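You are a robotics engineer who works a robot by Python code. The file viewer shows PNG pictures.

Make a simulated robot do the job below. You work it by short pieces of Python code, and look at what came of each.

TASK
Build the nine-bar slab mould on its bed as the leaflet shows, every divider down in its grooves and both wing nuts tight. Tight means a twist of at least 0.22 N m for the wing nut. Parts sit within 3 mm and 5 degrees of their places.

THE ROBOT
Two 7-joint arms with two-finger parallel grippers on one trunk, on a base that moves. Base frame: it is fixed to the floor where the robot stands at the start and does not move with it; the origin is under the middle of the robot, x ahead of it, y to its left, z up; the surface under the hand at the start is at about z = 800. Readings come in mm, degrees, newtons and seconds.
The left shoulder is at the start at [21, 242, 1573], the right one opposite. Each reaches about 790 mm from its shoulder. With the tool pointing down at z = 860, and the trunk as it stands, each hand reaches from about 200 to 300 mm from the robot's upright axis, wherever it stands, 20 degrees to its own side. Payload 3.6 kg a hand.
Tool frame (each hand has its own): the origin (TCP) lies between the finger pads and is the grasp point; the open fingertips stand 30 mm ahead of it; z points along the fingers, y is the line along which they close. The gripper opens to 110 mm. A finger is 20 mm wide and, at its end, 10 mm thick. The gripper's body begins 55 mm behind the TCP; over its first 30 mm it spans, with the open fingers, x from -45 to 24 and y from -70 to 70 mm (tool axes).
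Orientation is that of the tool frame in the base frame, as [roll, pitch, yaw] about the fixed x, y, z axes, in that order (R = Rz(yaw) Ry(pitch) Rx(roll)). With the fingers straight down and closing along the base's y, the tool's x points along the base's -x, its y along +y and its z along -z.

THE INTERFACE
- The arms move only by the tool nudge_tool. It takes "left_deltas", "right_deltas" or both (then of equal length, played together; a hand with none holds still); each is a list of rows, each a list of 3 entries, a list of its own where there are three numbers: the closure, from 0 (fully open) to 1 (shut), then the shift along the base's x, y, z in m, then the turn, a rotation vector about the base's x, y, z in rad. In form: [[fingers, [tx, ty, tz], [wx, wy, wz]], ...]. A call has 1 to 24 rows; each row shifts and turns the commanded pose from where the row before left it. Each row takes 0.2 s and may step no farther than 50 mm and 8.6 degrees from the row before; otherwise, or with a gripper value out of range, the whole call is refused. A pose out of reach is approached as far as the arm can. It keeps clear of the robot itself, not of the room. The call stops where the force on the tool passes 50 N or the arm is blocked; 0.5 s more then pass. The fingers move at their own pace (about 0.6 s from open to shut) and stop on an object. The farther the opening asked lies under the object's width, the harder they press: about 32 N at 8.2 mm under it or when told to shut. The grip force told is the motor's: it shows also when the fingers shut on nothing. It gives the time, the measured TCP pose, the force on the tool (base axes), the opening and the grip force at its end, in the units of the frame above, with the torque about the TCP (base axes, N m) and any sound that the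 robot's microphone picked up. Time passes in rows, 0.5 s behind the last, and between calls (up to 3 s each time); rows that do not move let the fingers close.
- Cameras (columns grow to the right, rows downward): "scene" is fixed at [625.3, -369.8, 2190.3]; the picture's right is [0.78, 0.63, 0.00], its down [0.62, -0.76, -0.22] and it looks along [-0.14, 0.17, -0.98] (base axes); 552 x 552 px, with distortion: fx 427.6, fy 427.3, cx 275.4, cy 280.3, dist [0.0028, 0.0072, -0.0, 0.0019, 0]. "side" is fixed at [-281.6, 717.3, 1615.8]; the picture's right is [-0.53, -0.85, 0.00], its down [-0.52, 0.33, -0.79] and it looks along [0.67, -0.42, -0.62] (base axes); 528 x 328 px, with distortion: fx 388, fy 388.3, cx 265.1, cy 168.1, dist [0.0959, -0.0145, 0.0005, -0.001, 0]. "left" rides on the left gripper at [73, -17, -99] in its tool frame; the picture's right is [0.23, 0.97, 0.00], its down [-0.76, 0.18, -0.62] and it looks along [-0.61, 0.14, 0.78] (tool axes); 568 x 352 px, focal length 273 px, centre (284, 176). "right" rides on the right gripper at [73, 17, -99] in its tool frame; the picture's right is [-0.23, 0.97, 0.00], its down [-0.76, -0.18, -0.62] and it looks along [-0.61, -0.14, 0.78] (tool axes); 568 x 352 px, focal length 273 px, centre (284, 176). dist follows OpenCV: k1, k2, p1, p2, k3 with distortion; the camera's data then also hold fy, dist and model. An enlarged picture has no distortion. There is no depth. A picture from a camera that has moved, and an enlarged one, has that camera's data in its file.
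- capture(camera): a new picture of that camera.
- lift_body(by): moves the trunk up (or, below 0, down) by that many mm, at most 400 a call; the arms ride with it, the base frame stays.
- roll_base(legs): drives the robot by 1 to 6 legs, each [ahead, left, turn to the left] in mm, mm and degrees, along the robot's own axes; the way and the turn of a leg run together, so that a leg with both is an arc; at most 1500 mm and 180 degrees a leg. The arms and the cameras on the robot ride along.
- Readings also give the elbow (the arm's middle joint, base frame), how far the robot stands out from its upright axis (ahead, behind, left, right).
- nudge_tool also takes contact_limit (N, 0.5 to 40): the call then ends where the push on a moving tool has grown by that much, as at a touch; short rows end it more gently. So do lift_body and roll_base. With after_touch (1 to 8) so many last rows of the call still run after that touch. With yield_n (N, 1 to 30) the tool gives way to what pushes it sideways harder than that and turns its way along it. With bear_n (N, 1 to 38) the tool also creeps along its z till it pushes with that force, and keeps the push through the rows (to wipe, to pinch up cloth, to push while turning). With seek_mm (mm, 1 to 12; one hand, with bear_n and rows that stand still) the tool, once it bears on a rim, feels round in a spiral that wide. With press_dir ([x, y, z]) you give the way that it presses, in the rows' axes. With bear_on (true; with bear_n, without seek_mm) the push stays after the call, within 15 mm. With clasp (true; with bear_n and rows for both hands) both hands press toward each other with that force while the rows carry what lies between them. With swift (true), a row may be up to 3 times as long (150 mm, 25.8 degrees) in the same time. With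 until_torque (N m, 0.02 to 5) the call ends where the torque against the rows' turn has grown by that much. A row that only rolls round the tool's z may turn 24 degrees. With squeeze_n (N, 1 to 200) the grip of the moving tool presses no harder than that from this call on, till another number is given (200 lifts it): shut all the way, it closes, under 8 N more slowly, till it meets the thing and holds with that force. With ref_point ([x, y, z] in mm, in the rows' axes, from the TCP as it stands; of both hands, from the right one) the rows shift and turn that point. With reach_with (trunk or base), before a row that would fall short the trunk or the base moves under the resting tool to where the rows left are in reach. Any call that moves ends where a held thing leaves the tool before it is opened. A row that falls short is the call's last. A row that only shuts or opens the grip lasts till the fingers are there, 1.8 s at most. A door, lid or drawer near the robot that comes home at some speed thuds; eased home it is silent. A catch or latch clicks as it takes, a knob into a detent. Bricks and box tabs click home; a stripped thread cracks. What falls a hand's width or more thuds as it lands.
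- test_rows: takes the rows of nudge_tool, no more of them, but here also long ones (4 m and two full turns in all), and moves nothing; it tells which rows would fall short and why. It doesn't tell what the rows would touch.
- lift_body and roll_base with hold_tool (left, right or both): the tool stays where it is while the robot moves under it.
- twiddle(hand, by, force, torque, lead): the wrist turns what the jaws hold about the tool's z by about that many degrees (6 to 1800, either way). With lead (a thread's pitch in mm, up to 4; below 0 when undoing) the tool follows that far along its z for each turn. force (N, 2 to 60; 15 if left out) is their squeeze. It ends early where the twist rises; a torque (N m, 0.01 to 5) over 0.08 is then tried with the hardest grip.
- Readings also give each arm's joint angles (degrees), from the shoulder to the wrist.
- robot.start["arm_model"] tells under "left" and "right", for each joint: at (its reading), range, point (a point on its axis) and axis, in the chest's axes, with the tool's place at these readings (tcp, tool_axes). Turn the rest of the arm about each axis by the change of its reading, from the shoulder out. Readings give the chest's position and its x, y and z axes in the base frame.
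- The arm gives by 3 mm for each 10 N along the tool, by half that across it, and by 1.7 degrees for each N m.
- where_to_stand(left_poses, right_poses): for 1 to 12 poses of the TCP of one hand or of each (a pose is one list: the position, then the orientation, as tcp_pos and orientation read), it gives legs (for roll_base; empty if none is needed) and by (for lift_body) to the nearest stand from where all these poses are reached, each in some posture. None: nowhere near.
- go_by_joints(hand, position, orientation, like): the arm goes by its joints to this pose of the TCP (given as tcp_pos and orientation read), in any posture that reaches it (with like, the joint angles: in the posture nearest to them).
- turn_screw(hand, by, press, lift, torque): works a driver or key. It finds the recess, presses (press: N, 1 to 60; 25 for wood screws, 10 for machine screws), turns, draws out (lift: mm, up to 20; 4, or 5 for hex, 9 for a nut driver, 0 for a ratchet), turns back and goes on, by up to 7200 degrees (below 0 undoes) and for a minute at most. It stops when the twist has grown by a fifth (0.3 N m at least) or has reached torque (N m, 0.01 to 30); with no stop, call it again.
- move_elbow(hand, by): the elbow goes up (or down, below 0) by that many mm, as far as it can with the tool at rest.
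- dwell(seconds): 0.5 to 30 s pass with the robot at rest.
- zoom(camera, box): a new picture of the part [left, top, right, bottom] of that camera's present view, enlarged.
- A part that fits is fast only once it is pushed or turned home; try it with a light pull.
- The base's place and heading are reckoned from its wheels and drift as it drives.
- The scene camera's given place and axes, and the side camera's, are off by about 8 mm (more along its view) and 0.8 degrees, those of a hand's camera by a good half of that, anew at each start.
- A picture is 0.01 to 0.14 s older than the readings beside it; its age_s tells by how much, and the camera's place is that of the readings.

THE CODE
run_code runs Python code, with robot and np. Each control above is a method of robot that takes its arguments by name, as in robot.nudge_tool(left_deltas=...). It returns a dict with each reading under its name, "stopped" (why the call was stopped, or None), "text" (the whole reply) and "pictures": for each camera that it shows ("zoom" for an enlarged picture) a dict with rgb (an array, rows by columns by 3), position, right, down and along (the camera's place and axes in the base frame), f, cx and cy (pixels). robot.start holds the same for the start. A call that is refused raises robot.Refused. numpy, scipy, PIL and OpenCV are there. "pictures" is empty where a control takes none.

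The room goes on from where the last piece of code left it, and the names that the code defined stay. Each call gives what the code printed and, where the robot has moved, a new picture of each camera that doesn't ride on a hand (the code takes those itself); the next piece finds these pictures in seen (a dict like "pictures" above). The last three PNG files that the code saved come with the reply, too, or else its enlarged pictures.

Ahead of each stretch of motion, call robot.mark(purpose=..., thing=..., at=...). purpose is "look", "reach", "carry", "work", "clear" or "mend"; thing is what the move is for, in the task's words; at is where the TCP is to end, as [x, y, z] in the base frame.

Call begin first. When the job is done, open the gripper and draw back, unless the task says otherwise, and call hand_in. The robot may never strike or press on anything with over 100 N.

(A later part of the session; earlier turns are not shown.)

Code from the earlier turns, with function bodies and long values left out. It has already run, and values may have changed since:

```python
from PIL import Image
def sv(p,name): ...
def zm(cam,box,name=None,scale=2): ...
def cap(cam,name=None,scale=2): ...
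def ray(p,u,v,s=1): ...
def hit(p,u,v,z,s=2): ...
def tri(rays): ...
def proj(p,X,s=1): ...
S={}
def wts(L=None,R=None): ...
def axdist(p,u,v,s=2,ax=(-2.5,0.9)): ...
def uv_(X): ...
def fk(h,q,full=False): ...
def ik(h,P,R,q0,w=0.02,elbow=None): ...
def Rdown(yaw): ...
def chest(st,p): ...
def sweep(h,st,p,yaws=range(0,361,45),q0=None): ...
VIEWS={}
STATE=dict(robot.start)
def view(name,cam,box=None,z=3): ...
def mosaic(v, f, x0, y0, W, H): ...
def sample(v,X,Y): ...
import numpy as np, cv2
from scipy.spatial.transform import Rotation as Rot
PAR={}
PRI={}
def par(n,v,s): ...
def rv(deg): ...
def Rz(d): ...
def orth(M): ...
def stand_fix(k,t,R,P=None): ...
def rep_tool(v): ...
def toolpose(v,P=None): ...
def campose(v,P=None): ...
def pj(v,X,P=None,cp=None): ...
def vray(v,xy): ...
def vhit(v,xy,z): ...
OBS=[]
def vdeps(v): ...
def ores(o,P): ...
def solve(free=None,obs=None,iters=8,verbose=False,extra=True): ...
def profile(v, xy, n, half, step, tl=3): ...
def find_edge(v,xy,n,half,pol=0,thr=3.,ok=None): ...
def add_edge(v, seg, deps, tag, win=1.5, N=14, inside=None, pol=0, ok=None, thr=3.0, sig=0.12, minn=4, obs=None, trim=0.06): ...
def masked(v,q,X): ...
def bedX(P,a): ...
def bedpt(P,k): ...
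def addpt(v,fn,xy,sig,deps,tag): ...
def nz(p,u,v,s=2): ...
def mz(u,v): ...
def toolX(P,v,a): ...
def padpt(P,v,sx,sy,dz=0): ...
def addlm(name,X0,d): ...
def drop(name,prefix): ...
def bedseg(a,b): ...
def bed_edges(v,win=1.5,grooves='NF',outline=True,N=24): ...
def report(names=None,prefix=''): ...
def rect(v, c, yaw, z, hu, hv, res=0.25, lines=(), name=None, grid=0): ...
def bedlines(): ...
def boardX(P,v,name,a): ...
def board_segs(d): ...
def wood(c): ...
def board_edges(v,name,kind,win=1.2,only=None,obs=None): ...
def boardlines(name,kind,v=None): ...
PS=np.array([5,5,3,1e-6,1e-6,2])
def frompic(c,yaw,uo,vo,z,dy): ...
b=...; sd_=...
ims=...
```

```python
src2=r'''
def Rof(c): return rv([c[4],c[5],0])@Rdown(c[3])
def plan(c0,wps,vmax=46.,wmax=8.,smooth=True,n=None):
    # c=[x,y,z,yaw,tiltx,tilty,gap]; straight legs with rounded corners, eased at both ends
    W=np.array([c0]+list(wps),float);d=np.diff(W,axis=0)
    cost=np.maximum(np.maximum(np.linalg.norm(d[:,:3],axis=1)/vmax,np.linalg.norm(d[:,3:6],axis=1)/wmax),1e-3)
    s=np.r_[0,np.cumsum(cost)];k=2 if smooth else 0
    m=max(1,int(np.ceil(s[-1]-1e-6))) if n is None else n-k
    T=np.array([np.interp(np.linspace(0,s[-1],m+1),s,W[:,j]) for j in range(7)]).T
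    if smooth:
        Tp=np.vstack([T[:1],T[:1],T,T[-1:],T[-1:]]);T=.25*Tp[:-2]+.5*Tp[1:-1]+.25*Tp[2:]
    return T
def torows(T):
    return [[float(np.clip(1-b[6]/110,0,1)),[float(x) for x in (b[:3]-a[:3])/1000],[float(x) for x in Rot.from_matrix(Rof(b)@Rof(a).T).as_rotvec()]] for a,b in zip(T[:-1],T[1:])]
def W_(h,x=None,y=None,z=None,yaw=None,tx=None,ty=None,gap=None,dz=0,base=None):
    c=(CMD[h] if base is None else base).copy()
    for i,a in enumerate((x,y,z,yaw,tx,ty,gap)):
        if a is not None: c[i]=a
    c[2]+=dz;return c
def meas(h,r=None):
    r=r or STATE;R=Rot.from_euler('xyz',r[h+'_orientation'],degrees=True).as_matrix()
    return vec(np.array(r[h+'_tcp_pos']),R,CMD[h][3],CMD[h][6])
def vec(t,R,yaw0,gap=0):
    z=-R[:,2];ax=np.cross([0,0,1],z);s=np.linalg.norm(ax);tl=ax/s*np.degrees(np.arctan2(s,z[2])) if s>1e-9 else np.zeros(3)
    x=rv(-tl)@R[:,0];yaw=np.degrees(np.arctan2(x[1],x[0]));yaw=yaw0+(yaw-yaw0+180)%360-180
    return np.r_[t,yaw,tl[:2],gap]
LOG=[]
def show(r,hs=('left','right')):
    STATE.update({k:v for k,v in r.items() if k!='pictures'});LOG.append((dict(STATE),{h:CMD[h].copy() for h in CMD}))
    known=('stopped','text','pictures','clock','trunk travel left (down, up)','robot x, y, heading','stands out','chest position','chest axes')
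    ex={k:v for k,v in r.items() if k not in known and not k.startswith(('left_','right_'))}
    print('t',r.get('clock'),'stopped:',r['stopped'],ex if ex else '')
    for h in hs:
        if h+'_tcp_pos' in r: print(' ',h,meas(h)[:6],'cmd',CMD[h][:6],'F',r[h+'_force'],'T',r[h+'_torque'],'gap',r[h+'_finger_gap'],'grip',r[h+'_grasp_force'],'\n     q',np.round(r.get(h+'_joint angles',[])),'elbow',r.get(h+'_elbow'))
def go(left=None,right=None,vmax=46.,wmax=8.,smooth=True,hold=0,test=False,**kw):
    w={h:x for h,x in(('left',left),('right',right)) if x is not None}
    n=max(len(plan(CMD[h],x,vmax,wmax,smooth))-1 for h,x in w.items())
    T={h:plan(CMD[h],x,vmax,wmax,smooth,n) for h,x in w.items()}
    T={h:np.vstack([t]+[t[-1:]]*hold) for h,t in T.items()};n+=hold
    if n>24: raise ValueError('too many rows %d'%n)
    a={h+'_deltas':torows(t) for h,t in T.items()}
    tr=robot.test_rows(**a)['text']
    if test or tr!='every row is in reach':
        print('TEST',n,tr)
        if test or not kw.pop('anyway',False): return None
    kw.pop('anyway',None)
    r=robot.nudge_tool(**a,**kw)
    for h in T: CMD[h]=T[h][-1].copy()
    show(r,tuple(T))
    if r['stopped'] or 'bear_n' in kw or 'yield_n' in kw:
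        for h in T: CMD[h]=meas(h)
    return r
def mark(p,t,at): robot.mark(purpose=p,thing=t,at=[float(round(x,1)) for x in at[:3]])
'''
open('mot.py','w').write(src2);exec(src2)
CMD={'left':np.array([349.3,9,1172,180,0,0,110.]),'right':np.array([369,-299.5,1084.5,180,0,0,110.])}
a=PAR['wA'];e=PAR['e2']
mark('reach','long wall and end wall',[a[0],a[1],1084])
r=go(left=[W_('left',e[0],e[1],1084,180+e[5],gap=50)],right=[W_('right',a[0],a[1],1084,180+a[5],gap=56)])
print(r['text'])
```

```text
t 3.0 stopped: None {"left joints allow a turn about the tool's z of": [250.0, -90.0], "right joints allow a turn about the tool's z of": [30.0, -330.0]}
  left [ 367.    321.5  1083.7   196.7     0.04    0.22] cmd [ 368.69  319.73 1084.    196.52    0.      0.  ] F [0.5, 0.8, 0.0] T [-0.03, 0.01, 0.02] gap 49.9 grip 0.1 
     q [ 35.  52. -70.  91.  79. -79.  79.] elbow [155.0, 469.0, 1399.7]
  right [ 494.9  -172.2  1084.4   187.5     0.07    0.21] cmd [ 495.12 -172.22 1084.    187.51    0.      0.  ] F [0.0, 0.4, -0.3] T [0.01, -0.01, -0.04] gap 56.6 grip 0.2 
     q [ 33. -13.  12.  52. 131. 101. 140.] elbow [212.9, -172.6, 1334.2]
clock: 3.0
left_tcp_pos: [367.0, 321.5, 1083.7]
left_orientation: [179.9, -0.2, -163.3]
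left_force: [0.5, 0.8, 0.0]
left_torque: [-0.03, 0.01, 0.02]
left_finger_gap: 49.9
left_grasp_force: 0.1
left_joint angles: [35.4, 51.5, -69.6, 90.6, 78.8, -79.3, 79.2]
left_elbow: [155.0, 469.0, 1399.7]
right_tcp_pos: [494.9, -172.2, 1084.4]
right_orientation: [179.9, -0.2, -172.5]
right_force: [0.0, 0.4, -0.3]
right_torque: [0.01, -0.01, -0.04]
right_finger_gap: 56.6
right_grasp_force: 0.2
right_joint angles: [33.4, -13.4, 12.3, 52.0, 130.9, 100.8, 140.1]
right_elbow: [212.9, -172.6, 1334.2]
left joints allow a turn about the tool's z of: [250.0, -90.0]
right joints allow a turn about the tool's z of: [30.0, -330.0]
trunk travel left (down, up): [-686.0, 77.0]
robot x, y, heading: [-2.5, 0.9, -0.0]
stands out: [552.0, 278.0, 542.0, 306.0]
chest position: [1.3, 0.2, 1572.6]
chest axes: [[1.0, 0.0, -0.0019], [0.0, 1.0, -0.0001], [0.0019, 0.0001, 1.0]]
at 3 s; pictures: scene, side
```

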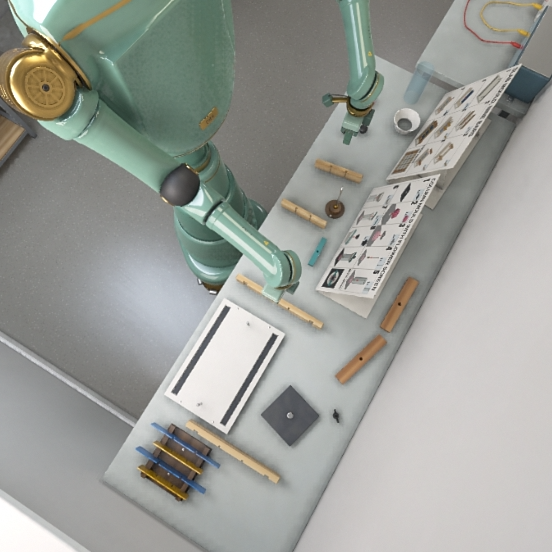

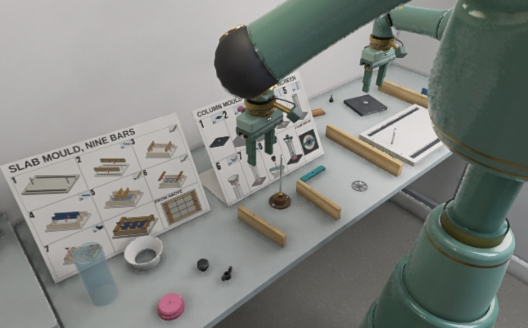

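```python
def hview(name,h,z=4,box=None,img=None):
    v=view(name,h,box,z);par('v_'+name,np.zeros(6),np.array([1,1,1,.1,.1,.1]))
    t,R=rep_tool(v);R2=Rot.from_euler('xyz',v['ori'],degrees=True).as_matrix()
    print(name,'cam-implied minus reading (tool axes)',R.T@(t-v['tcp']),np.degrees(Rot.from_matrix(R2.T@R).as_rotvec()))
    if img: Image.fromarray(mosaic(v,700,-1.04,-0.645,1456,650)).save(img)
    return v
hview('r1','right',img='a.png');hview('l1','left',img='b.png')
for n in('r0','l0'):
    v=VIEWS[n];t,R=rep_tool(v);R2=Rot.from_euler('xyz',v['ori'],degrees=True).as_matrix();print(n,R.T@(t-v['tcp']),np.degrees(Rot.from_matrix(R2.T@R).as_rotvec()))
```

```text
r1 cam-implied minus reading (tool axes) [-0.43 -1.61  0.7 ] [ 0.06 -0.05 -0.05]
l1 cam-implied minus reading (tool axes) [-0.32 -2.53 -0.51] [-0.01 -0.02  0.08]
r0 [-0.1   0.21 -1.8 ] [-0.01 -0.   -0.  ]
l0 [ 0.19 -2.75 -0.26] [-0.08 -0.12  0.02]
at 3 s; pictures: a.png, b.png
```

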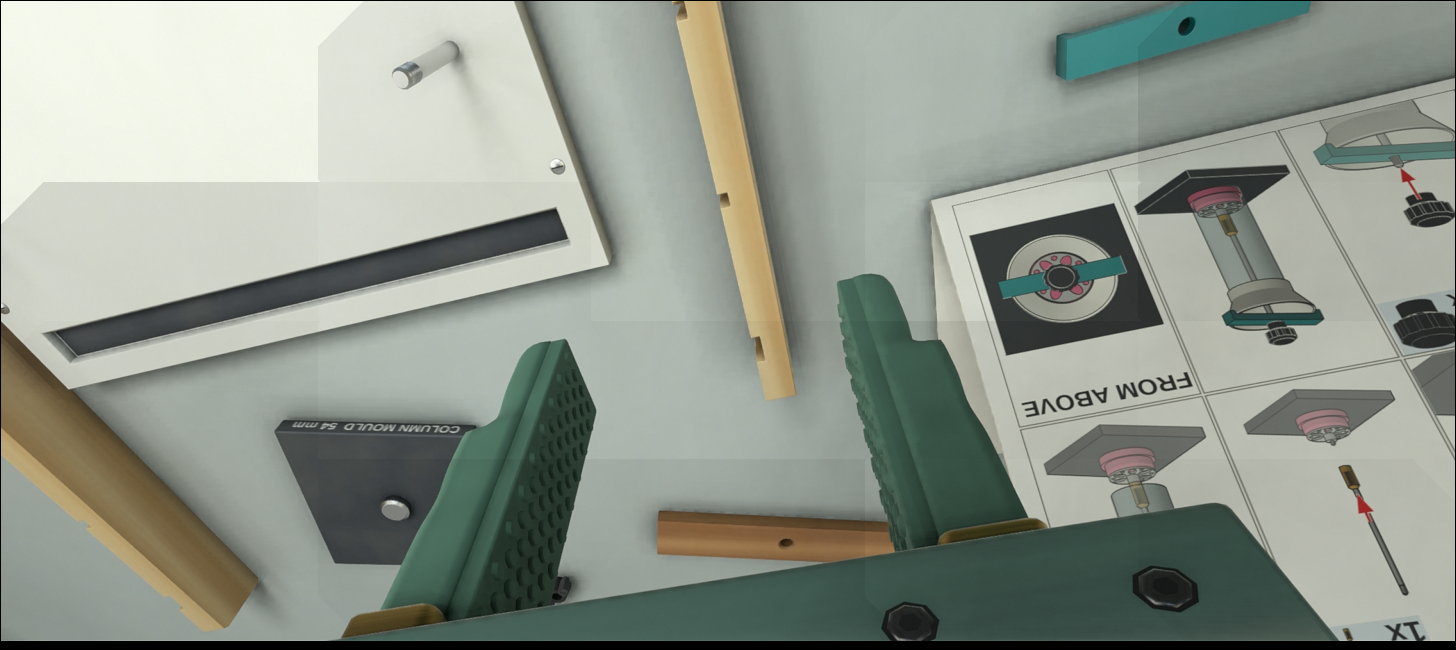

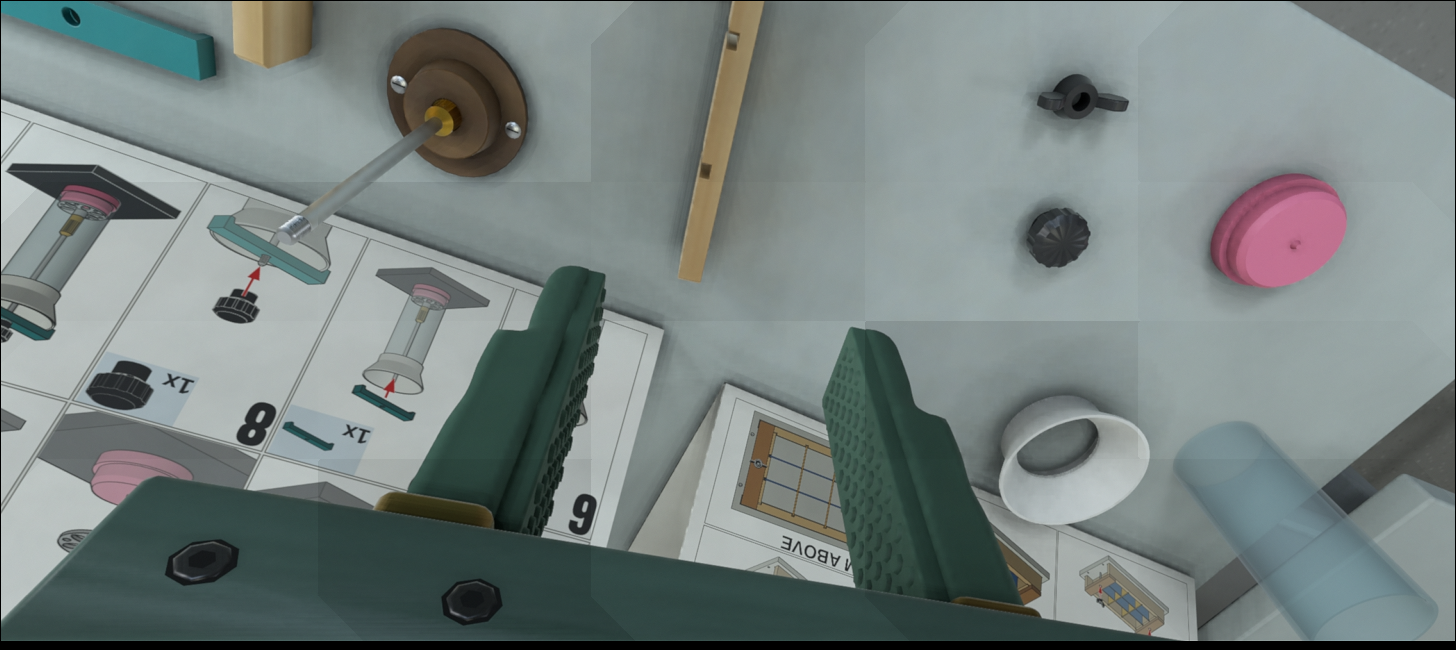

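```python
def addclicks(n,d,sg=1.5/700):
    for k,uv in d.items():
        v=VIEWS[n]
        if isinstance(k,tuple): addpt(v,lambda P,v,k=k:padpt(P,v,*k),mz(*uv),2.5/700,['pad'],'click_pad')
        elif k in PAR: addpt(v,lambda P,v,k=k:P[k][None],mz(*uv),sg,[k],'lm')
        else: addpt(v,lambda P,v,k=k:bedpt(P,k),mz(*uv),sg,['bed','bedd'],'click_'+k)
addclicks('r1',{(1,-1):(566,339),(-1,-1):(596,409),(1,1):(838,279),'teal':(1186,26),'sFL':(557,166),'tNL':(401,79),'cFL':(610,264),'cFR':(68,388),'iFL':(556,207),'iFR':(43,333)})
addclicks('l1',{(1,-1):(605,273),(1,1):(850,327),(-1,1):(823,402),'teal':(71,16),'bs1':(398,84),'bs2':(513,130),'rodtop':(284,236)})
addlm('nut2',[280,468,815],{'l1':mz(1081,101),'sc0':nz(S['nut'],246,637)})
addlm('pink',[300,560,830],{'l1':mz(1296,246),'sc0':nz(S['nut'],478,324)})
addlm('bar1',[810,-160,812],{'r1':mz(786,543),'sc0':nz(S['bars'],422,612)})
addlm('colb',[720,-420,815],{'r1':mz(395,510),'sc0':nz(S['bed'],993,886)})
solve(iters=4)
for w in(1.5,.9):
    bed_edges(VIEWS['r1'],w);board_edges(VIEWS['r1'],'wA','long',w);board_edges(VIEWS['r1'],'wB','long',w,only=['front']);board_edges(VIEWS['l1'],'e2','end',w)
    sd_=solve(iters=4)
for k in PAR: print(k,PAR[k],sd_[k])
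report(['r1','l1'])
```

```text
c_scene [ 5.73  3.45  5.66  0.11 -0.04 -0.6 ] [2.44 1.88 2.05 0.07 0.1  0.1 ]
c_side [ 4.   -4.88 -7.35 -0.06 -0.2   0.02] [2.18 2.11 1.94 0.04 0.05 0.11]
c_left [-1.24  2.32 -1.02  0.28  0.2   0.04] [0.49 0.37 0.77 0.1  0.1  0.11]
c_right [ 0.77  3.2  -0.37 -0.27 -0.34 -0.26] [0.47 0.34 0.76 0.08 0.08 0.11]
v_r0 [-0.05 -0.36 -1.39 -0.03  0.03 -0.01] [0.67 0.66 0.61 0.07 0.08 0.07]
v_l0 [-0.08  0.29  0.42  0.    0.05 -0.06] [0.58 0.57 0.63 0.09 0.09 0.07]
bed [ 485.13 -433.55  814.88    7.91] [0.95 0.87 1.   0.1 ]
bedd [116.1  177.86  79.67 100.7  160.93 141.74  64.36  59.96 169.88   1.07] [0.21 0.33 0.16 0.2  0.3  0.45 0.77 0.27 0.4  0.46]
pad [ 9.63 30.03  0.22] [0.17 0.29 0.22]
teal [488.27  44.08 811.92] [0.79 0.71 1.13]
flower [366.45 -49.81 809.98] [0.85 0.79 2.63]
bs1 [445.3  178.06 803.63] [0.96 0.86 1.63]
bs2 [437.34 234.47 804.66] [1.   0.95 1.74]
rodtop [441.09 205.75 975.3 ] [0.89 0.76 1.1 ]
long [159.     8.92  39.54   3.36 123.02   7.82   5.  ] [0.5  0.05 0.08 0.03 0.22 0.04 0.05]
end [85.    5.84 27.48  3.35  0.    0.    4.77] [0.5  0.18 0.06 0.03 0.5  0.5  0.36]
wA [ 494.96 -172.4   848.49    0.      0.      7.47] [0.72 0.59 0.95 0.   0.   0.1 ]
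wB [ 667.97 -616.49  847.87    0.      0.      8.12] [1.29 1.2  1.   0.   0.   0.1 ]
e1 [371.19 119.05 842.72   0.     0.     8.18] [0.7  0.64 0.96 0.   0.   0.11]
e2 [368.9  319.85 842.91   0.     0.    16.44] [0.89 0.86 0.98 0.   0.   0.11]
v_r1 [ 0.26  0.24  0.15  0.05 -0.05  0.03] [0.6  0.58 0.61 0.07 0.08 0.07]
v_l1 [-0.33 -0.25  0.65  0.01 -0.03  0.02] [0.78 0.77 0.72 0.09 0.09 0.08]
nut2 [284.87 470.88 811.31] [1.31 3.21 5.66]
pink [279.2  615.07 826.97] [1.52 4.2  4.91]
bar1 [ 812.66 -152.61  809.53] [1.48 1.12 1.99]
colb [ 741.89 -429.55  818.05] [1.41 1.26 1.75]
r1 bed_cFLcFR -0.04/0.03(24) bed_cNLcFL 0.10/0.01(13) bed_cNRcFR -0.04/0.01(4) bed_iFLiFR 0.07/0.03(24) bed_iFLoFL 0.26/0.02(6) wA:front2 -0.06/0.02(14) wA:front3 0.01/0.03(14) wA:front4 0.08/0.04(14) wA:nf1 -0.11/0.01(3) wA:nb1 0.06/0.01(5) wA:nf2 -0.06/0.03(5) wA:na2 -0.03/0.04(5) wA:nb2 -0.04/0.02(5) wA:nf3 0.01/0.03(5) wA:na3 -0.05/0.02(5) wA:nb3 -0.02/0.03(5) wB:front2 0.03/0.02(11) wB:front3 -0.01/0.02(14) wB:front4 -0.03/0.02(14)
l1 e2:back0 -0.02/0.02(7) e2:back1 -0.00/0.05(14) e2:nf0 0.04/0.25(3) e2:na0 -0.90/0.01(3) e2:nb0 -0.14/0.02(5) e2:nf1 -0.08/0.04(5) e2:na1 0.11/0.02(5) e2:nb1 -0.02/0.00(5)
at 3 s; pictures: none, as the robot has not moved
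```

```python
mark('reach','long wall and end wall',[a[0],a[1],954])
r=robot.lift_body(by=-130)
for h in CMD: CMD[h][2]-=130
show(r)
r=robot.lift_body(by=-185,hold_tool='both');show(r);print(r['chest position'],r['chest axes'],r['trunk travel left (down, up)'],r['stands out'])
hview('r2','right',img='a.png');hview('l2','left',img='b.png')
```

```text
t 5.2 stopped: None 
  left [367.6  319.9  955.   196.7    0.07   0.12] cmd [368.69 319.73 954.   196.52   0.     0.  ] F [0.7, 0.0, 0.2] T [-0.02, 0.0, 0.01] gap 49.9 grip 0.1 
     q [ 31.  50. -62.  92.  77. -83.  79.] elbow [147.5, 467.8, 1260.8]
  right [ 493.8  -172.7   952.9   187.5     0.09    0.11] cmd [ 495.12 -172.22  954.    187.51    0.      0.  ] F [0.7, 0.4, -0.3] T [0.0, -0.02, 0.0] gap 56.6 grip 0.1 
     q [ 33. -13.  10.  54. 132. 102. 140.] elbow [208.0, -177.4, 1195.7]
t 7.9 stopped: None {'right hand out of reach, approached as far as the arm can': 'row 1'}
  left [367.6  320.   954.7  196.7   -0.03   0.1 ] cmd [368.69 319.73 954.   196.52   0.     0.  ] F [-0.1, 0.0, -0.4] T [0.01, -0.01, -0.04] gap 49.9 grip 0.1 
     q [  42.   64.  -58.  116.   96. -102.   95.] elbow [155.1, 512.3, 1185.2]
  right [ 493.7  -172.8   952.9   187.5     0.09    0.11] cmd [ 495.12 -172.22  954.    187.51    0.      0.  ] F [-0.4, 1.0, -0.4] T [-0.02, -0.01, -0.01] gap 56.6 grip 0.0 
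     q [ 34.  -6.  -6.  84. 113. 154. 114.] elbow [222.8, -208.2, 1051.3]
[22.6, -0.2, 1302.7] [[0.998, 0.0, -0.0638], [0.0, 1.0, -0.0001], [0.0638, 0.0001, 0.998]] [-417.0, 346.0] [553.0, 278.0, 585.0, 300.0]
r2 cam-implied minus reading (tool axes) [-1.73  0.8  -1.12] [ 0.18 -0.1  -0.06]
l2 cam-implied minus reading (tool axes) [ 0.23 -1.84  0.75] [-0.04 -0.05  0.11]
at 8 s; pictures: scene, side, a.png, b.png
```

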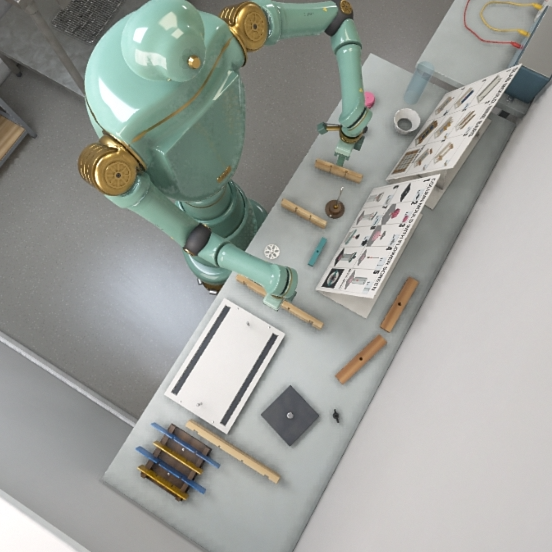

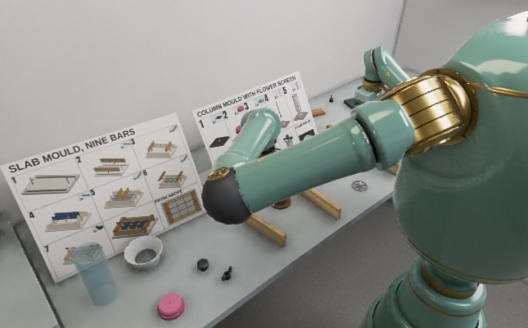

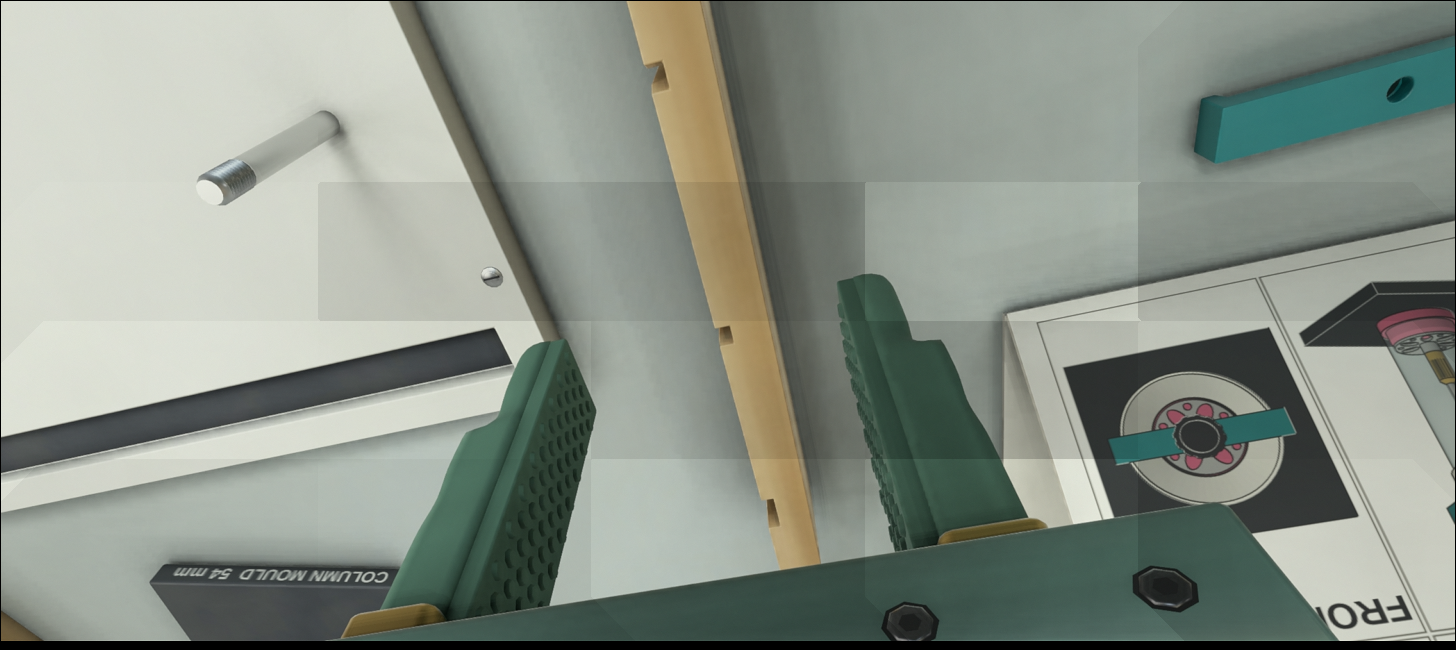

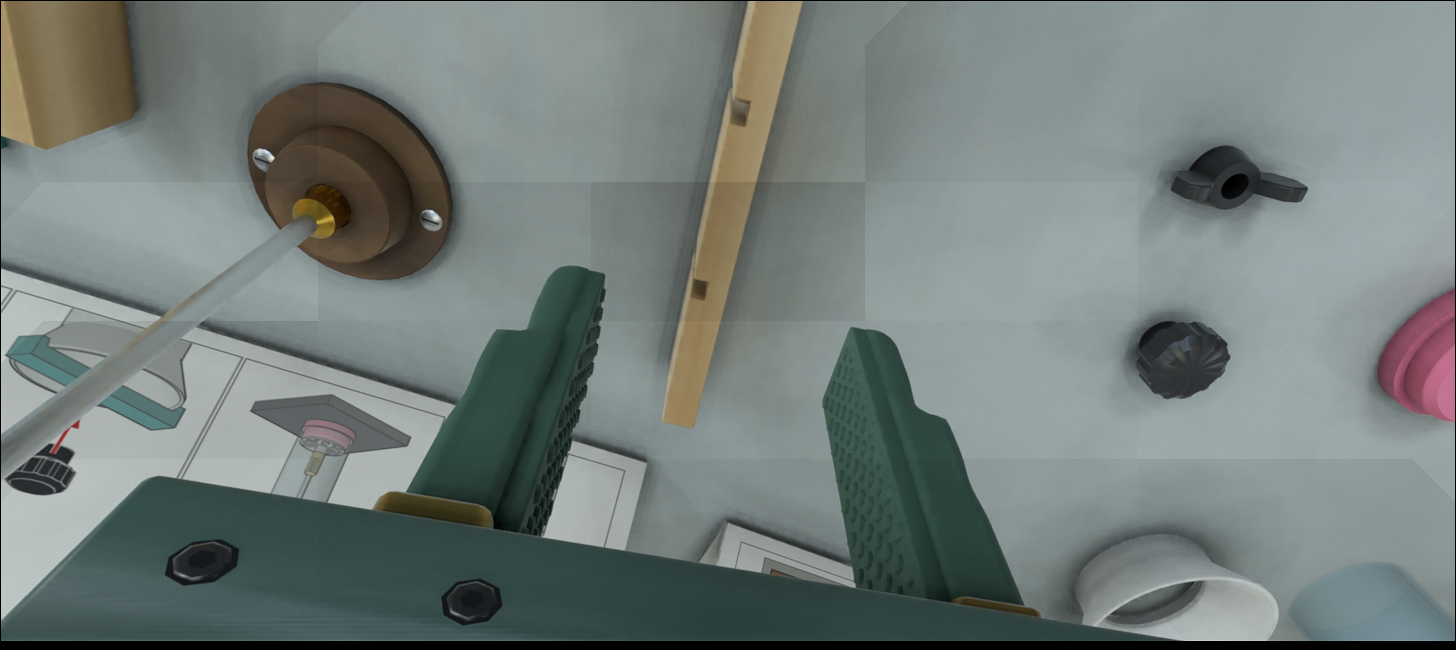

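```python
addclicks('r2',{'teal':(1400,88),'sFL':(491,276),'tNL':(209,192),'iFL':(494,328)})
addclicks('l2',{'bs2':(431,219),'nut2':(1235,186)})
BIAS={'left':np.array([0,-2.4,0.]),'right':np.zeros(3)}
def settool(v):
    t,R=rep_tool(v);R2=Rot.from_euler('xyz',v['ori'],degrees=True).as_matrix()
    v['tool']=((t-R@BIAS[v['cam']]+v['tcp'])/2,orth(R+R2))
for v in VIEWS.values():
    if 'tcp' in v: settool(v);PRI['v_'+v['name']][1][:]=[.8,.8,.8,.07,.07,.07]
PRI['c_left'][0][1]=-2.4;PAR['c_left'][1]-=2.4
solve(iters=4)
for w in(1.5,.8):
    bed_edges(VIEWS['r2'],w);board_edges(VIEWS['r2'],'wA','long',w);board_edges(VIEWS['l2'],'e2','end',w)
    sd_=solve(iters=4)
for k in PAR:
    if k[:2] in('c_','v_','be','wA','e2'): print(k,PAR[k],sd_[k])
def truepose(n):
    v=VIEWS[n];return vec(*toolpose(v),CMD[v['cam']][3])[:6]
print(truepose('r2'),truepose('l2'))
TH=PAR['bed'][3]
def T2B(u,v): return (Rz(TH)@[u,v,0])[:2]
def B2T(X): return (Rz(-TH)@[X[0],X[1],0])[:2]
for k in('bed','wA','wB','e1','e2','nut2','bar1'): print(k,B2T(PAR[k]))
def emu(h,st,seq):
    # seq of (u,v,z,yaw rel. table); as if the robot stood at st=(u,v,heading rel. table)
    rx,ry,rh=STATE['robot x, y, heading'];c=CMD[h].copy();rows=[];own=[]
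    for i,s in enumerate(seq):
        d=Rz(rh-st[2])@[s[0]-st[0],s[1]-st[1],0]
        tl=Rz(rh-st[2])@[s[4],s[5],0] if len(s)>4 else [0,0]
        n=np.array([rx+d[0],ry+d[1],s[2],s[3]-st[2]+rh,tl[0],tl[1],c[6]])
        m=int(abs(n[3]-c[3])//170)+1
        T=np.linspace(c,n,m+1);rows+=torows(T);own+=[i]*m;c=n
    print(h,own,robot.test_rows(**{h+'_deltas':rows})['text'])
st=(35,-455,0)
emu('right',st,[(331,-496,940,270),(331,-496,860,270),(331,-496,920,270),(576,-703,920,360),(576,-703,852,360),(576,-703,930,360),(511,-496,930,270),(511,-496,860,270),(511,-496,930,270)])
emu('right',st,[(440,-767,930,180),(440,-767,870,180),(440,-767,950,180),(448,-496,950,270),(448,-496,875,270),(448,-496,950,270),(440,-885,950,180),(440,-885,870,180),(440,-885,950,180),(421,-535,950,180),(421,-535,875,180)])
emu('left',st,[(400,-200,1040,150),(397,-619,930,0),(397,-619,864,0),(397,-619,930,0),(360,67,930,180),(360,67,850,180),(360,67,930,180),(397,-373,930,180),(397,-373,864,180)])
```

```text
c_scene [ 6.19  4.21  8.15  0.1  -0.03 -0.56] [2.37 1.73 1.64 0.07 0.09 0.07]
c_side [ 1.4  -2.14 -6.33 -0.06 -0.2   0.06] [1.84 1.75 1.82 0.04 0.05 0.09]
c_left [-0.92  2.1  -1.5   0.26  0.18  0.03] [0.46 0.32 0.74 0.08 0.08 0.09]
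c_right [ 0.95  3.38 -0.55 -0.21 -0.36 -0.31] [0.44 0.28 0.73 0.05 0.06 0.08]
v_r0 [-0.58  0.4  -0.66  0.01  0.03 -0.02] [0.5  0.49 0.46 0.05 0.05 0.04]
v_l0 [-0.66 -0.7   0.42  0.    0.03 -0.05] [0.43 0.43 0.48 0.06 0.07 0.05]
bed [ 485.02 -433.19  814.24    7.95] [0.78 0.68 0.9  0.08]
bedd [116.38 178.23  79.81 100.92 161.51 142.01  64.97  60.02 170.27   0.98] [0.17 0.26 0.13 0.16 0.24 0.42 0.62 0.25 0.35 0.44]
wA [ 494.69 -171.41  847.84    0.      0.      7.51] [0.6  0.44 0.86 0.   0.   0.08]
e2 [367.99 321.92 842.16   0.     0.    16.47] [0.66 0.61 0.88 0.   0.   0.09]
v_r1 [ 0.33  0.43 -0.32  0.06 -0.03  0.04] [0.44 0.41 0.46 0.05 0.05 0.04]
v_l1 [-0.23 -0.34  0.3  -0.01 -0.01 -0.  ] [0.54 0.53 0.57 0.06 0.07 0.05]
v_r2 [ 0.66  0.14  0.19 -0.06 -0.02 -0.01] [0.42 0.41 0.45 0.05 0.06 0.04]
v_l2 [ 0.4  -0.14  0.14  0.   -0.    0.03] [0.52 0.51 0.53 0.07 0.07 0.06]
[ 495.17 -172.15  953.65  187.52   -0.05    0.04] [367.81 320.09 954.46 196.68  -0.     0.07]
bed [ 420.42 -496.13]
wA [ 466.22 -238.2 ]
wB [ 576.7  -702.95]
e1 [383.56  68.25]
e2 [408.99 267.91]
nut2 [346.67 429.66]
bar1 [ 784.35 -262.4 ]
right [0, 1, 2, 3, 4, 5, 6, 7, 8] every row is in reach
right [0, 1, 2, 3, 4, 5, 6, 7, 8, 9, 10] every row is in reach
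left [0, 1, 2, 3, 4, 4, 5, 6, 7, 8] left hand would fall short: row 2, 3, 4, 5 (row 2: the arm would meet the other arm; short by 67.0 mm and 23.0 degrees; another posture of the arm reaches the last pose; with reach_with the robot looks for a place from which the rows are in reach)
at 8 s; pictures: scene, side
```

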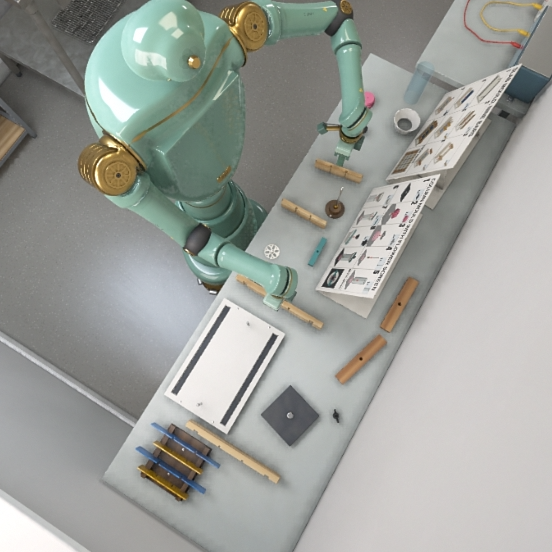

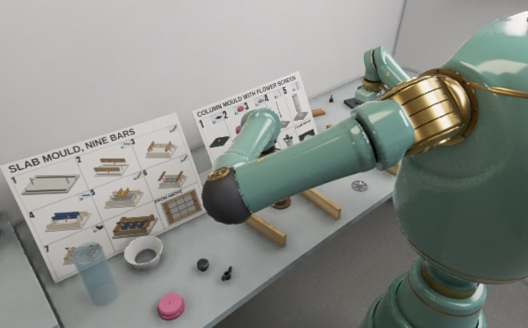

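```python
def emurows(h,st,seq):
    rx,ry,rh=STATE['robot x, y, heading'];c=CMD[h].copy();rows=[]
    for i,s in enumerate(seq):
        d=Rz(rh-st[2])@[s[0]-st[0],s[1]-st[1],0]
        tl=Rz(rh-st[2])@[s[4],s[5],0] if len(s)>4 else [0,0]
        n=np.array([rx+d[0],ry+d[1],s[2],s[3]-st[2]+rh,tl[0],tl[1],c[6]])
        rows+=torows(np.array([c,n]));c=n
    return rows
def emu2(st,L=None,R=None):
    n=max(len(L or []),len(R or []));a={}
    for h,s in(('left',L),('right',R)):
        if s: a[h+'_deltas']=emurows(h,st,s+[s[-1]]*(n-len(s)))
    print(robot.test_rows(**a)['text'])
emu2(st,[(400,-200,1040,150),(397,-619,930,0),(397,-619,864,0),(397,-619,930,0),(380,-300,930,90),(360,67,930,180),(360,67,850,180),(360,67,930,180),(397,-373,930,180),(397,-373,864,180)],[(460,-830,950,180)])
a=PAR['wA'];e=PAR['e2']
ge=e[:3]+Rz(e[5])@[24,0,0]
def corr(h,n,target):
    # command that brings the true pose, seen in view n, to the target
    c=CMD[h].copy();tp=truepose(n);c[:6]+=np.array(target[:6])-tp;return c
cr=corr('right','r2',[a[0],a[1],851,180+a[5],0,0]);cr[6]=44
cl=corr('left','l2',[ge[0],ge[1],849,180+e[5],0,0]);cl[6]=40
print(cr,cl)
```

```text
every row is in reach
[ 494.64 -171.48  851.35  187.5     0.05   -0.04   44.  ] [391.89 328.36 848.54 196.31   0.    -0.07  40.  ]
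at 8 s; pictures: scene, side
```

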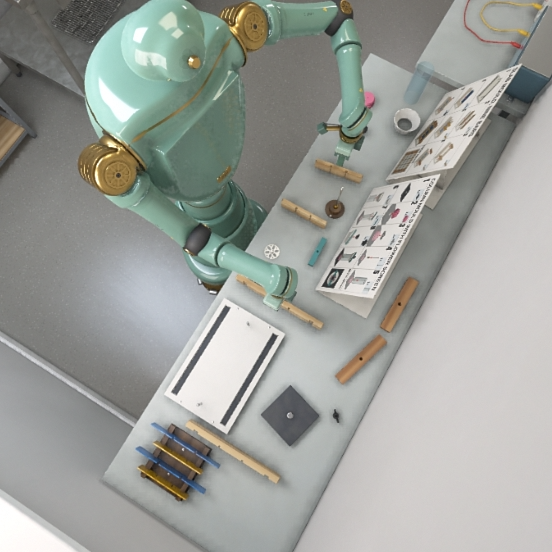

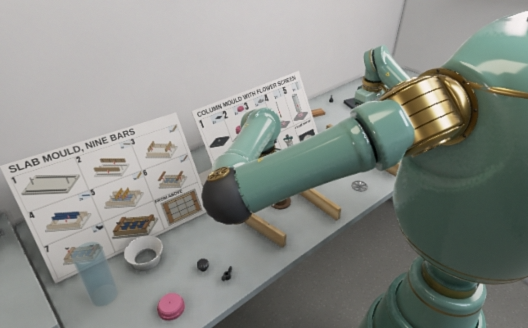

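```python
mark('reach','long wall and end wall',cr)
go(left=[W_('left',z=900,base=cl),cl],right=[cr],vmax=35)
hview('r3','right',img='a.png');hview('l3','left',img='b.png')
for n in('r3','l3'): settool(VIEWS[n]);PRI['v_'+n][1][:]=[.8,.8,.8,.07,.07,.07]
for w in(2.5,.8):
    bed_edges(VIEWS['r3'],w);board_edges(VIEWS['r3'],'wA','long',w);board_edges(VIEWS['l3'],'e2','end',w)
    sd_=solve(iters=4)
for k in PAR:
    if k[:2] in('c_','v_','be','wA','e2'): print(k,PAR[k],sd_[k])
print(truepose('r3'),truepose('l3'));report(['r3','l3'])
```

```text
t 9.8 stopped: None {"left joints allow a turn about the tool's z of": [250.0, -90.0], "right joints allow a turn about the tool's z of": [0.0, -330.0]}
  left [391.5  325.5  849.1  196.4    0.22  -0.04] cmd [391.89 328.36 848.54 196.31   0.    -0.07] F [1.0, -0.7, -1.1] T [-0.01, -0.04, -0.01] gap 40.4 grip 0.2 
     q [ 35.  53. -60.  96.  81. -89.  81.] elbow [163.6, 475.1, 1135.2]
  right [ 494.3  -170.9   851.2   187.4     0.03   -0.2 ] cmd [ 494.64 -171.48  851.35  187.5     0.05   -0.04] F [0.5, 0.4, 0.3] T [0.01, 0.0, 0.01] gap 44.1 grip 0.1 
     q [ 30. -14.   7.  70. 126. 117. 132.] elbow [203.9, -170.3, 1043.5]
r3 cam-implied minus reading (tool axes) [-0.83 -1.15  0.02] [ 0.03 -0.02 -0.17]
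l3 cam-implied minus reading (tool axes) [-0.2  -0.87 -0.81] [ 0.05 -0.03  0.1 ]
c_scene [ 6.02  4.37  7.92  0.1  -0.03 -0.57] [2.36 1.71 1.59 0.07 0.09 0.07]
c_side [ 1.66 -2.3  -6.36 -0.07 -0.2   0.05] [1.83 1.72 1.81 0.04 0.05 0.09]
c_left [-0.89  2.11 -1.56  0.27  0.18  0.03] [0.46 0.32 0.74 0.08 0.08 0.09]
c_right [ 0.96  3.4  -0.44 -0.2  -0.38 -0.32] [0.44 0.28 0.73 0.05 0.05 0.08]
v_r0 [-0.67  0.47 -0.45  0.    0.04 -0.03] [0.46 0.45 0.43 0.04 0.05 0.04]
v_l0 [-0.64 -0.71  0.46  0.    0.02 -0.05] [0.41 0.42 0.48 0.06 0.07 0.05]
bed [ 484.91 -433.14  814.59    7.95] [0.75 0.63 0.86 0.07]
bedd [116.33 178.13  79.78 100.88 161.55 141.97  64.9   59.99 170.22   0.95] [0.16 0.25 0.12 0.16 0.23 0.41 0.62 0.25 0.34 0.44]
wA [ 494.58 -171.43  848.13    0.      0.      7.5 ] [0.57 0.4  0.83 0.   0.   0.07]
e2 [367.97 321.71 842.33   0.     0.    16.46] [0.66 0.59 0.86 0.   0.   0.08]
v_r1 [ 0.23  0.42 -0.13  0.06 -0.02  0.03] [0.4  0.37 0.43 0.04 0.05 0.04]
v_l1 [-0.22 -0.43  0.3  -0.01 -0.01 -0.  ] [0.54 0.52 0.57 0.06 0.07 0.05]
v_r2 [ 0.56  0.1   0.48 -0.06 -0.   -0.02] [0.38 0.37 0.4  0.05 0.05 0.04]
v_l2 [ 0.41 -0.27  0.17 -0.   -0.    0.03] [0.52 0.5  0.53 0.07 0.07 0.06]
v_r3 [ 0.26  0.22 -0.83  0.01 -0.03  0.03] [0.38 0.37 0.43 0.05 0.06 0.04]
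v_l3 [0. 0. 0. 0. 0. 0.] [0.8  0.8  0.8  0.07 0.07 0.07]
[ 495.05 -171.2   850.36  187.52    0.02   -0.24] [391.38 326.26 849.51 196.35   0.2   -0.06]
r3 bed_cNLcFL 0.20/0.11(13) bed_iFLiFR 0.00/0.02(9) bed_iFLoFL 0.11/0.01(5) wA:front1 0.05/0.01(5) wA:front2 -0.01/0.03(14) wA:nf1 0.02/0.01(5) wA:na1 0.06/0.01(5) wA:nb1 0.05/0.01(5) wA:nf2 -0.06/0.01(5) wA:na2 -0.01/0.01(5)
at 10 s; pictures: scene, side, a.png, b.png
```

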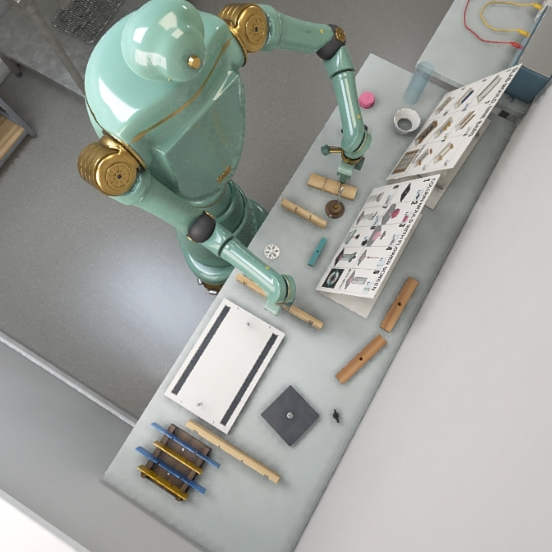

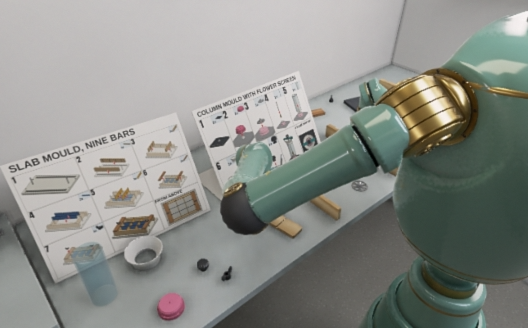

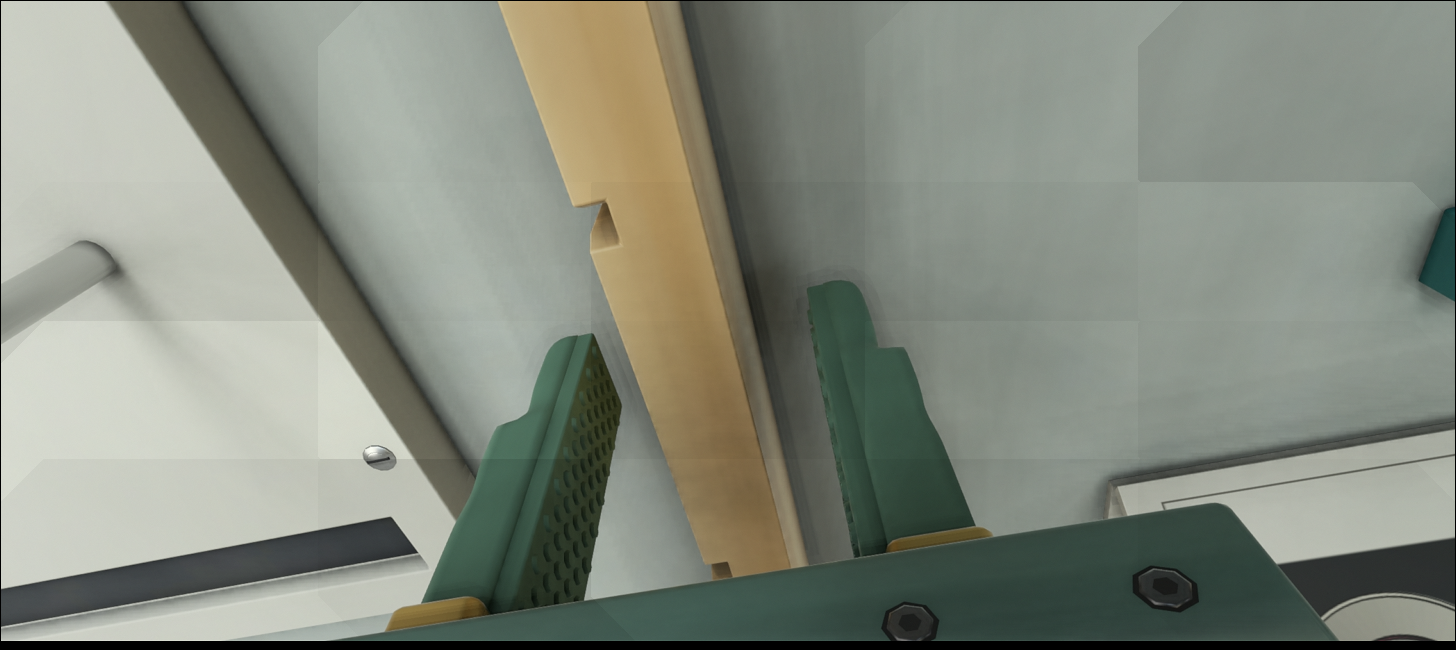

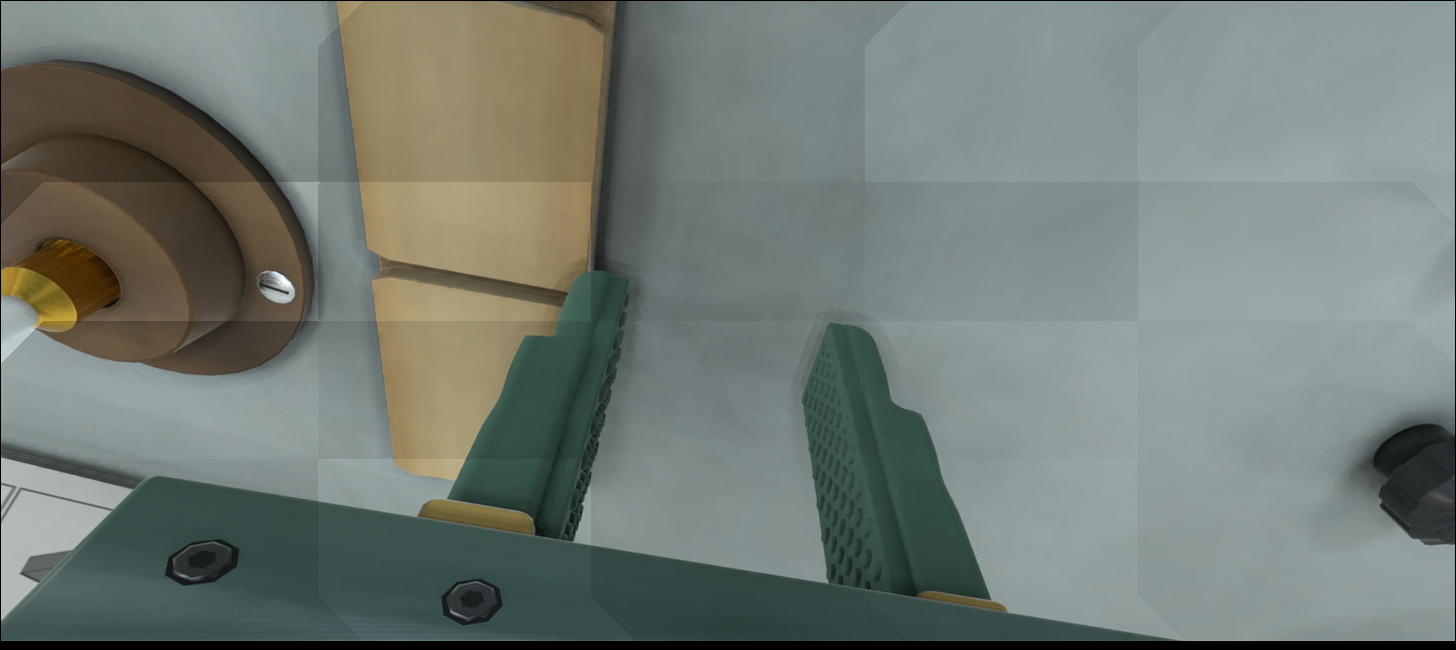

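```python
for s,c in LOG[-3:]:
    print({k:s[k] for k in('clock','chest position','chest axes','trunk travel left (down, up)','robot x, y, heading','left_tcp_pos','left_joint angles','left_finger_gap')})
c0=LOG[-2][1]['left'];T=plan(c0,[W_('left',z=900,base=cl),cl],35,8,True);print(T);print(torows(T))
for s,c in LOG[-2:]:
    P,R=fk('left',s['left_joint angles']);print(np.array(s['chest position'])+np.array(s['chest axes']).T@P)
zm('scene',[285,135,380,230],'a.png');zm('side',[200,150,330,260],'b.png')
```

```text
{'clock': 5.2, 'chest position': [4.8, 0.4, 1442.2], 'chest axes': [[0.9999, 0.0, -0.0139], [0.0, 1.0, -0.0001], [0.0139, 0.0001, 0.9999]], 'trunk travel left (down, up)': [-556.0, 207.0], 'robot x, y, heading': [-2.5, 0.9, -0.0], 'left_tcp_pos': [367.6, 319.9, 955.0], 'left_joint angles': [30.6, 50.5, -61.9, 91.8, 77.3, -83.4, 79.1], 'left_finger_gap': 49.9}
{'clock': 7.9, 'chest position': [22.6, -0.2, 1302.7], 'chest axes': [[0.998, 0.0, -0.0638], [0.0, 1.0, -0.0001], [0.0638, 0.0001, 0.998]], 'trunk travel left (down, up)': [-417.0, 346.0], 'robot x, y, heading': [-2.5, 0.9, -0.0], 'left_tcp_pos': [367.6, 320.0, 954.7], 'left_joint angles': [41.8, 63.8, -58.3, 115.8, 96.0, -101.9, 95.4], 'left_finger_gap': 49.9}
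{'clock': 9.8, 'chest position': [22.7, -0.2, 1302.5], 'chest axes': [[0.998, 0.0, -0.0639], [0.0, 1.0, -0.0001], [0.0639, 0.0001, 0.998]], 'trunk travel left (down, up)': [-417.0, 346.0], 'robot x, y, heading': [-2.5, 0.9, -0.0], 'left_tcp_pos': [391.5, 325.5, 849.1], 'left_joint angles': [34.9, 53.2, -59.6, 96.4, 81.3, -88.6, 81.2], 'left_finger_gap': 40.4}
[[368.69 319.73 954.   196.52   0.     0.    50.  ]
 [371.4  320.74 947.7  196.5    0.    -0.01  48.83]
 [379.51 323.76 928.8  196.42   0.    -0.03  45.33]
 [388.02 326.93 903.07 196.35   0.    -0.06  41.67]
 [391.5  328.22 876.16 196.31   0.    -0.07  40.17]
 [391.89 328.36 855.47 196.31   0.    -0.07  40.  ]
 [391.89 328.36 848.54 196.31   0.    -0.07  40.  ]]
[[0.5560586259028593, [0.0027060995162847233, 0.0010066734737756064, -0.006298823786298499], [8.135103983848658e-06, -0.00015017269674970045, -0.00042914552387043875]], [0.587870867247801, [0.00811829854885417, 0.0030200204213268193, -0.01889647135889527], [2.47919890869018e-05, -0.0004504971710453751, -0.0012874364939617436]], [0.6212022204233876, [0.008505967032710714, 0.0031642337353490575, -0.025735225314721673], [2.659809391413447e-05, -0.0004719759261441225, -0.0013489143380308569]], [0.6348445245329914, [0.003481436483997868, 0.0012951001018199123, -0.02690536822301567], [1.1070066246343603e-05, -0.00019316676495602215, -0.0005521015969640386]], [0.6363636363636364, [0.00038766848385654384, 0.0001442133140221813, -0.020696827005955355], [1.2392855418736892e-06, -2.1509348027341545e-05, -6.14781747417354e-05]], [0.6363636363636364, [0.0, 0.0, -0.006929036525064589], [0.0, 0.0, 0.0]]]
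[366.19 319.43 954.7 ]
[390.61 324.85 848.77]
at 10 s; pictures: a.png, b.png
```

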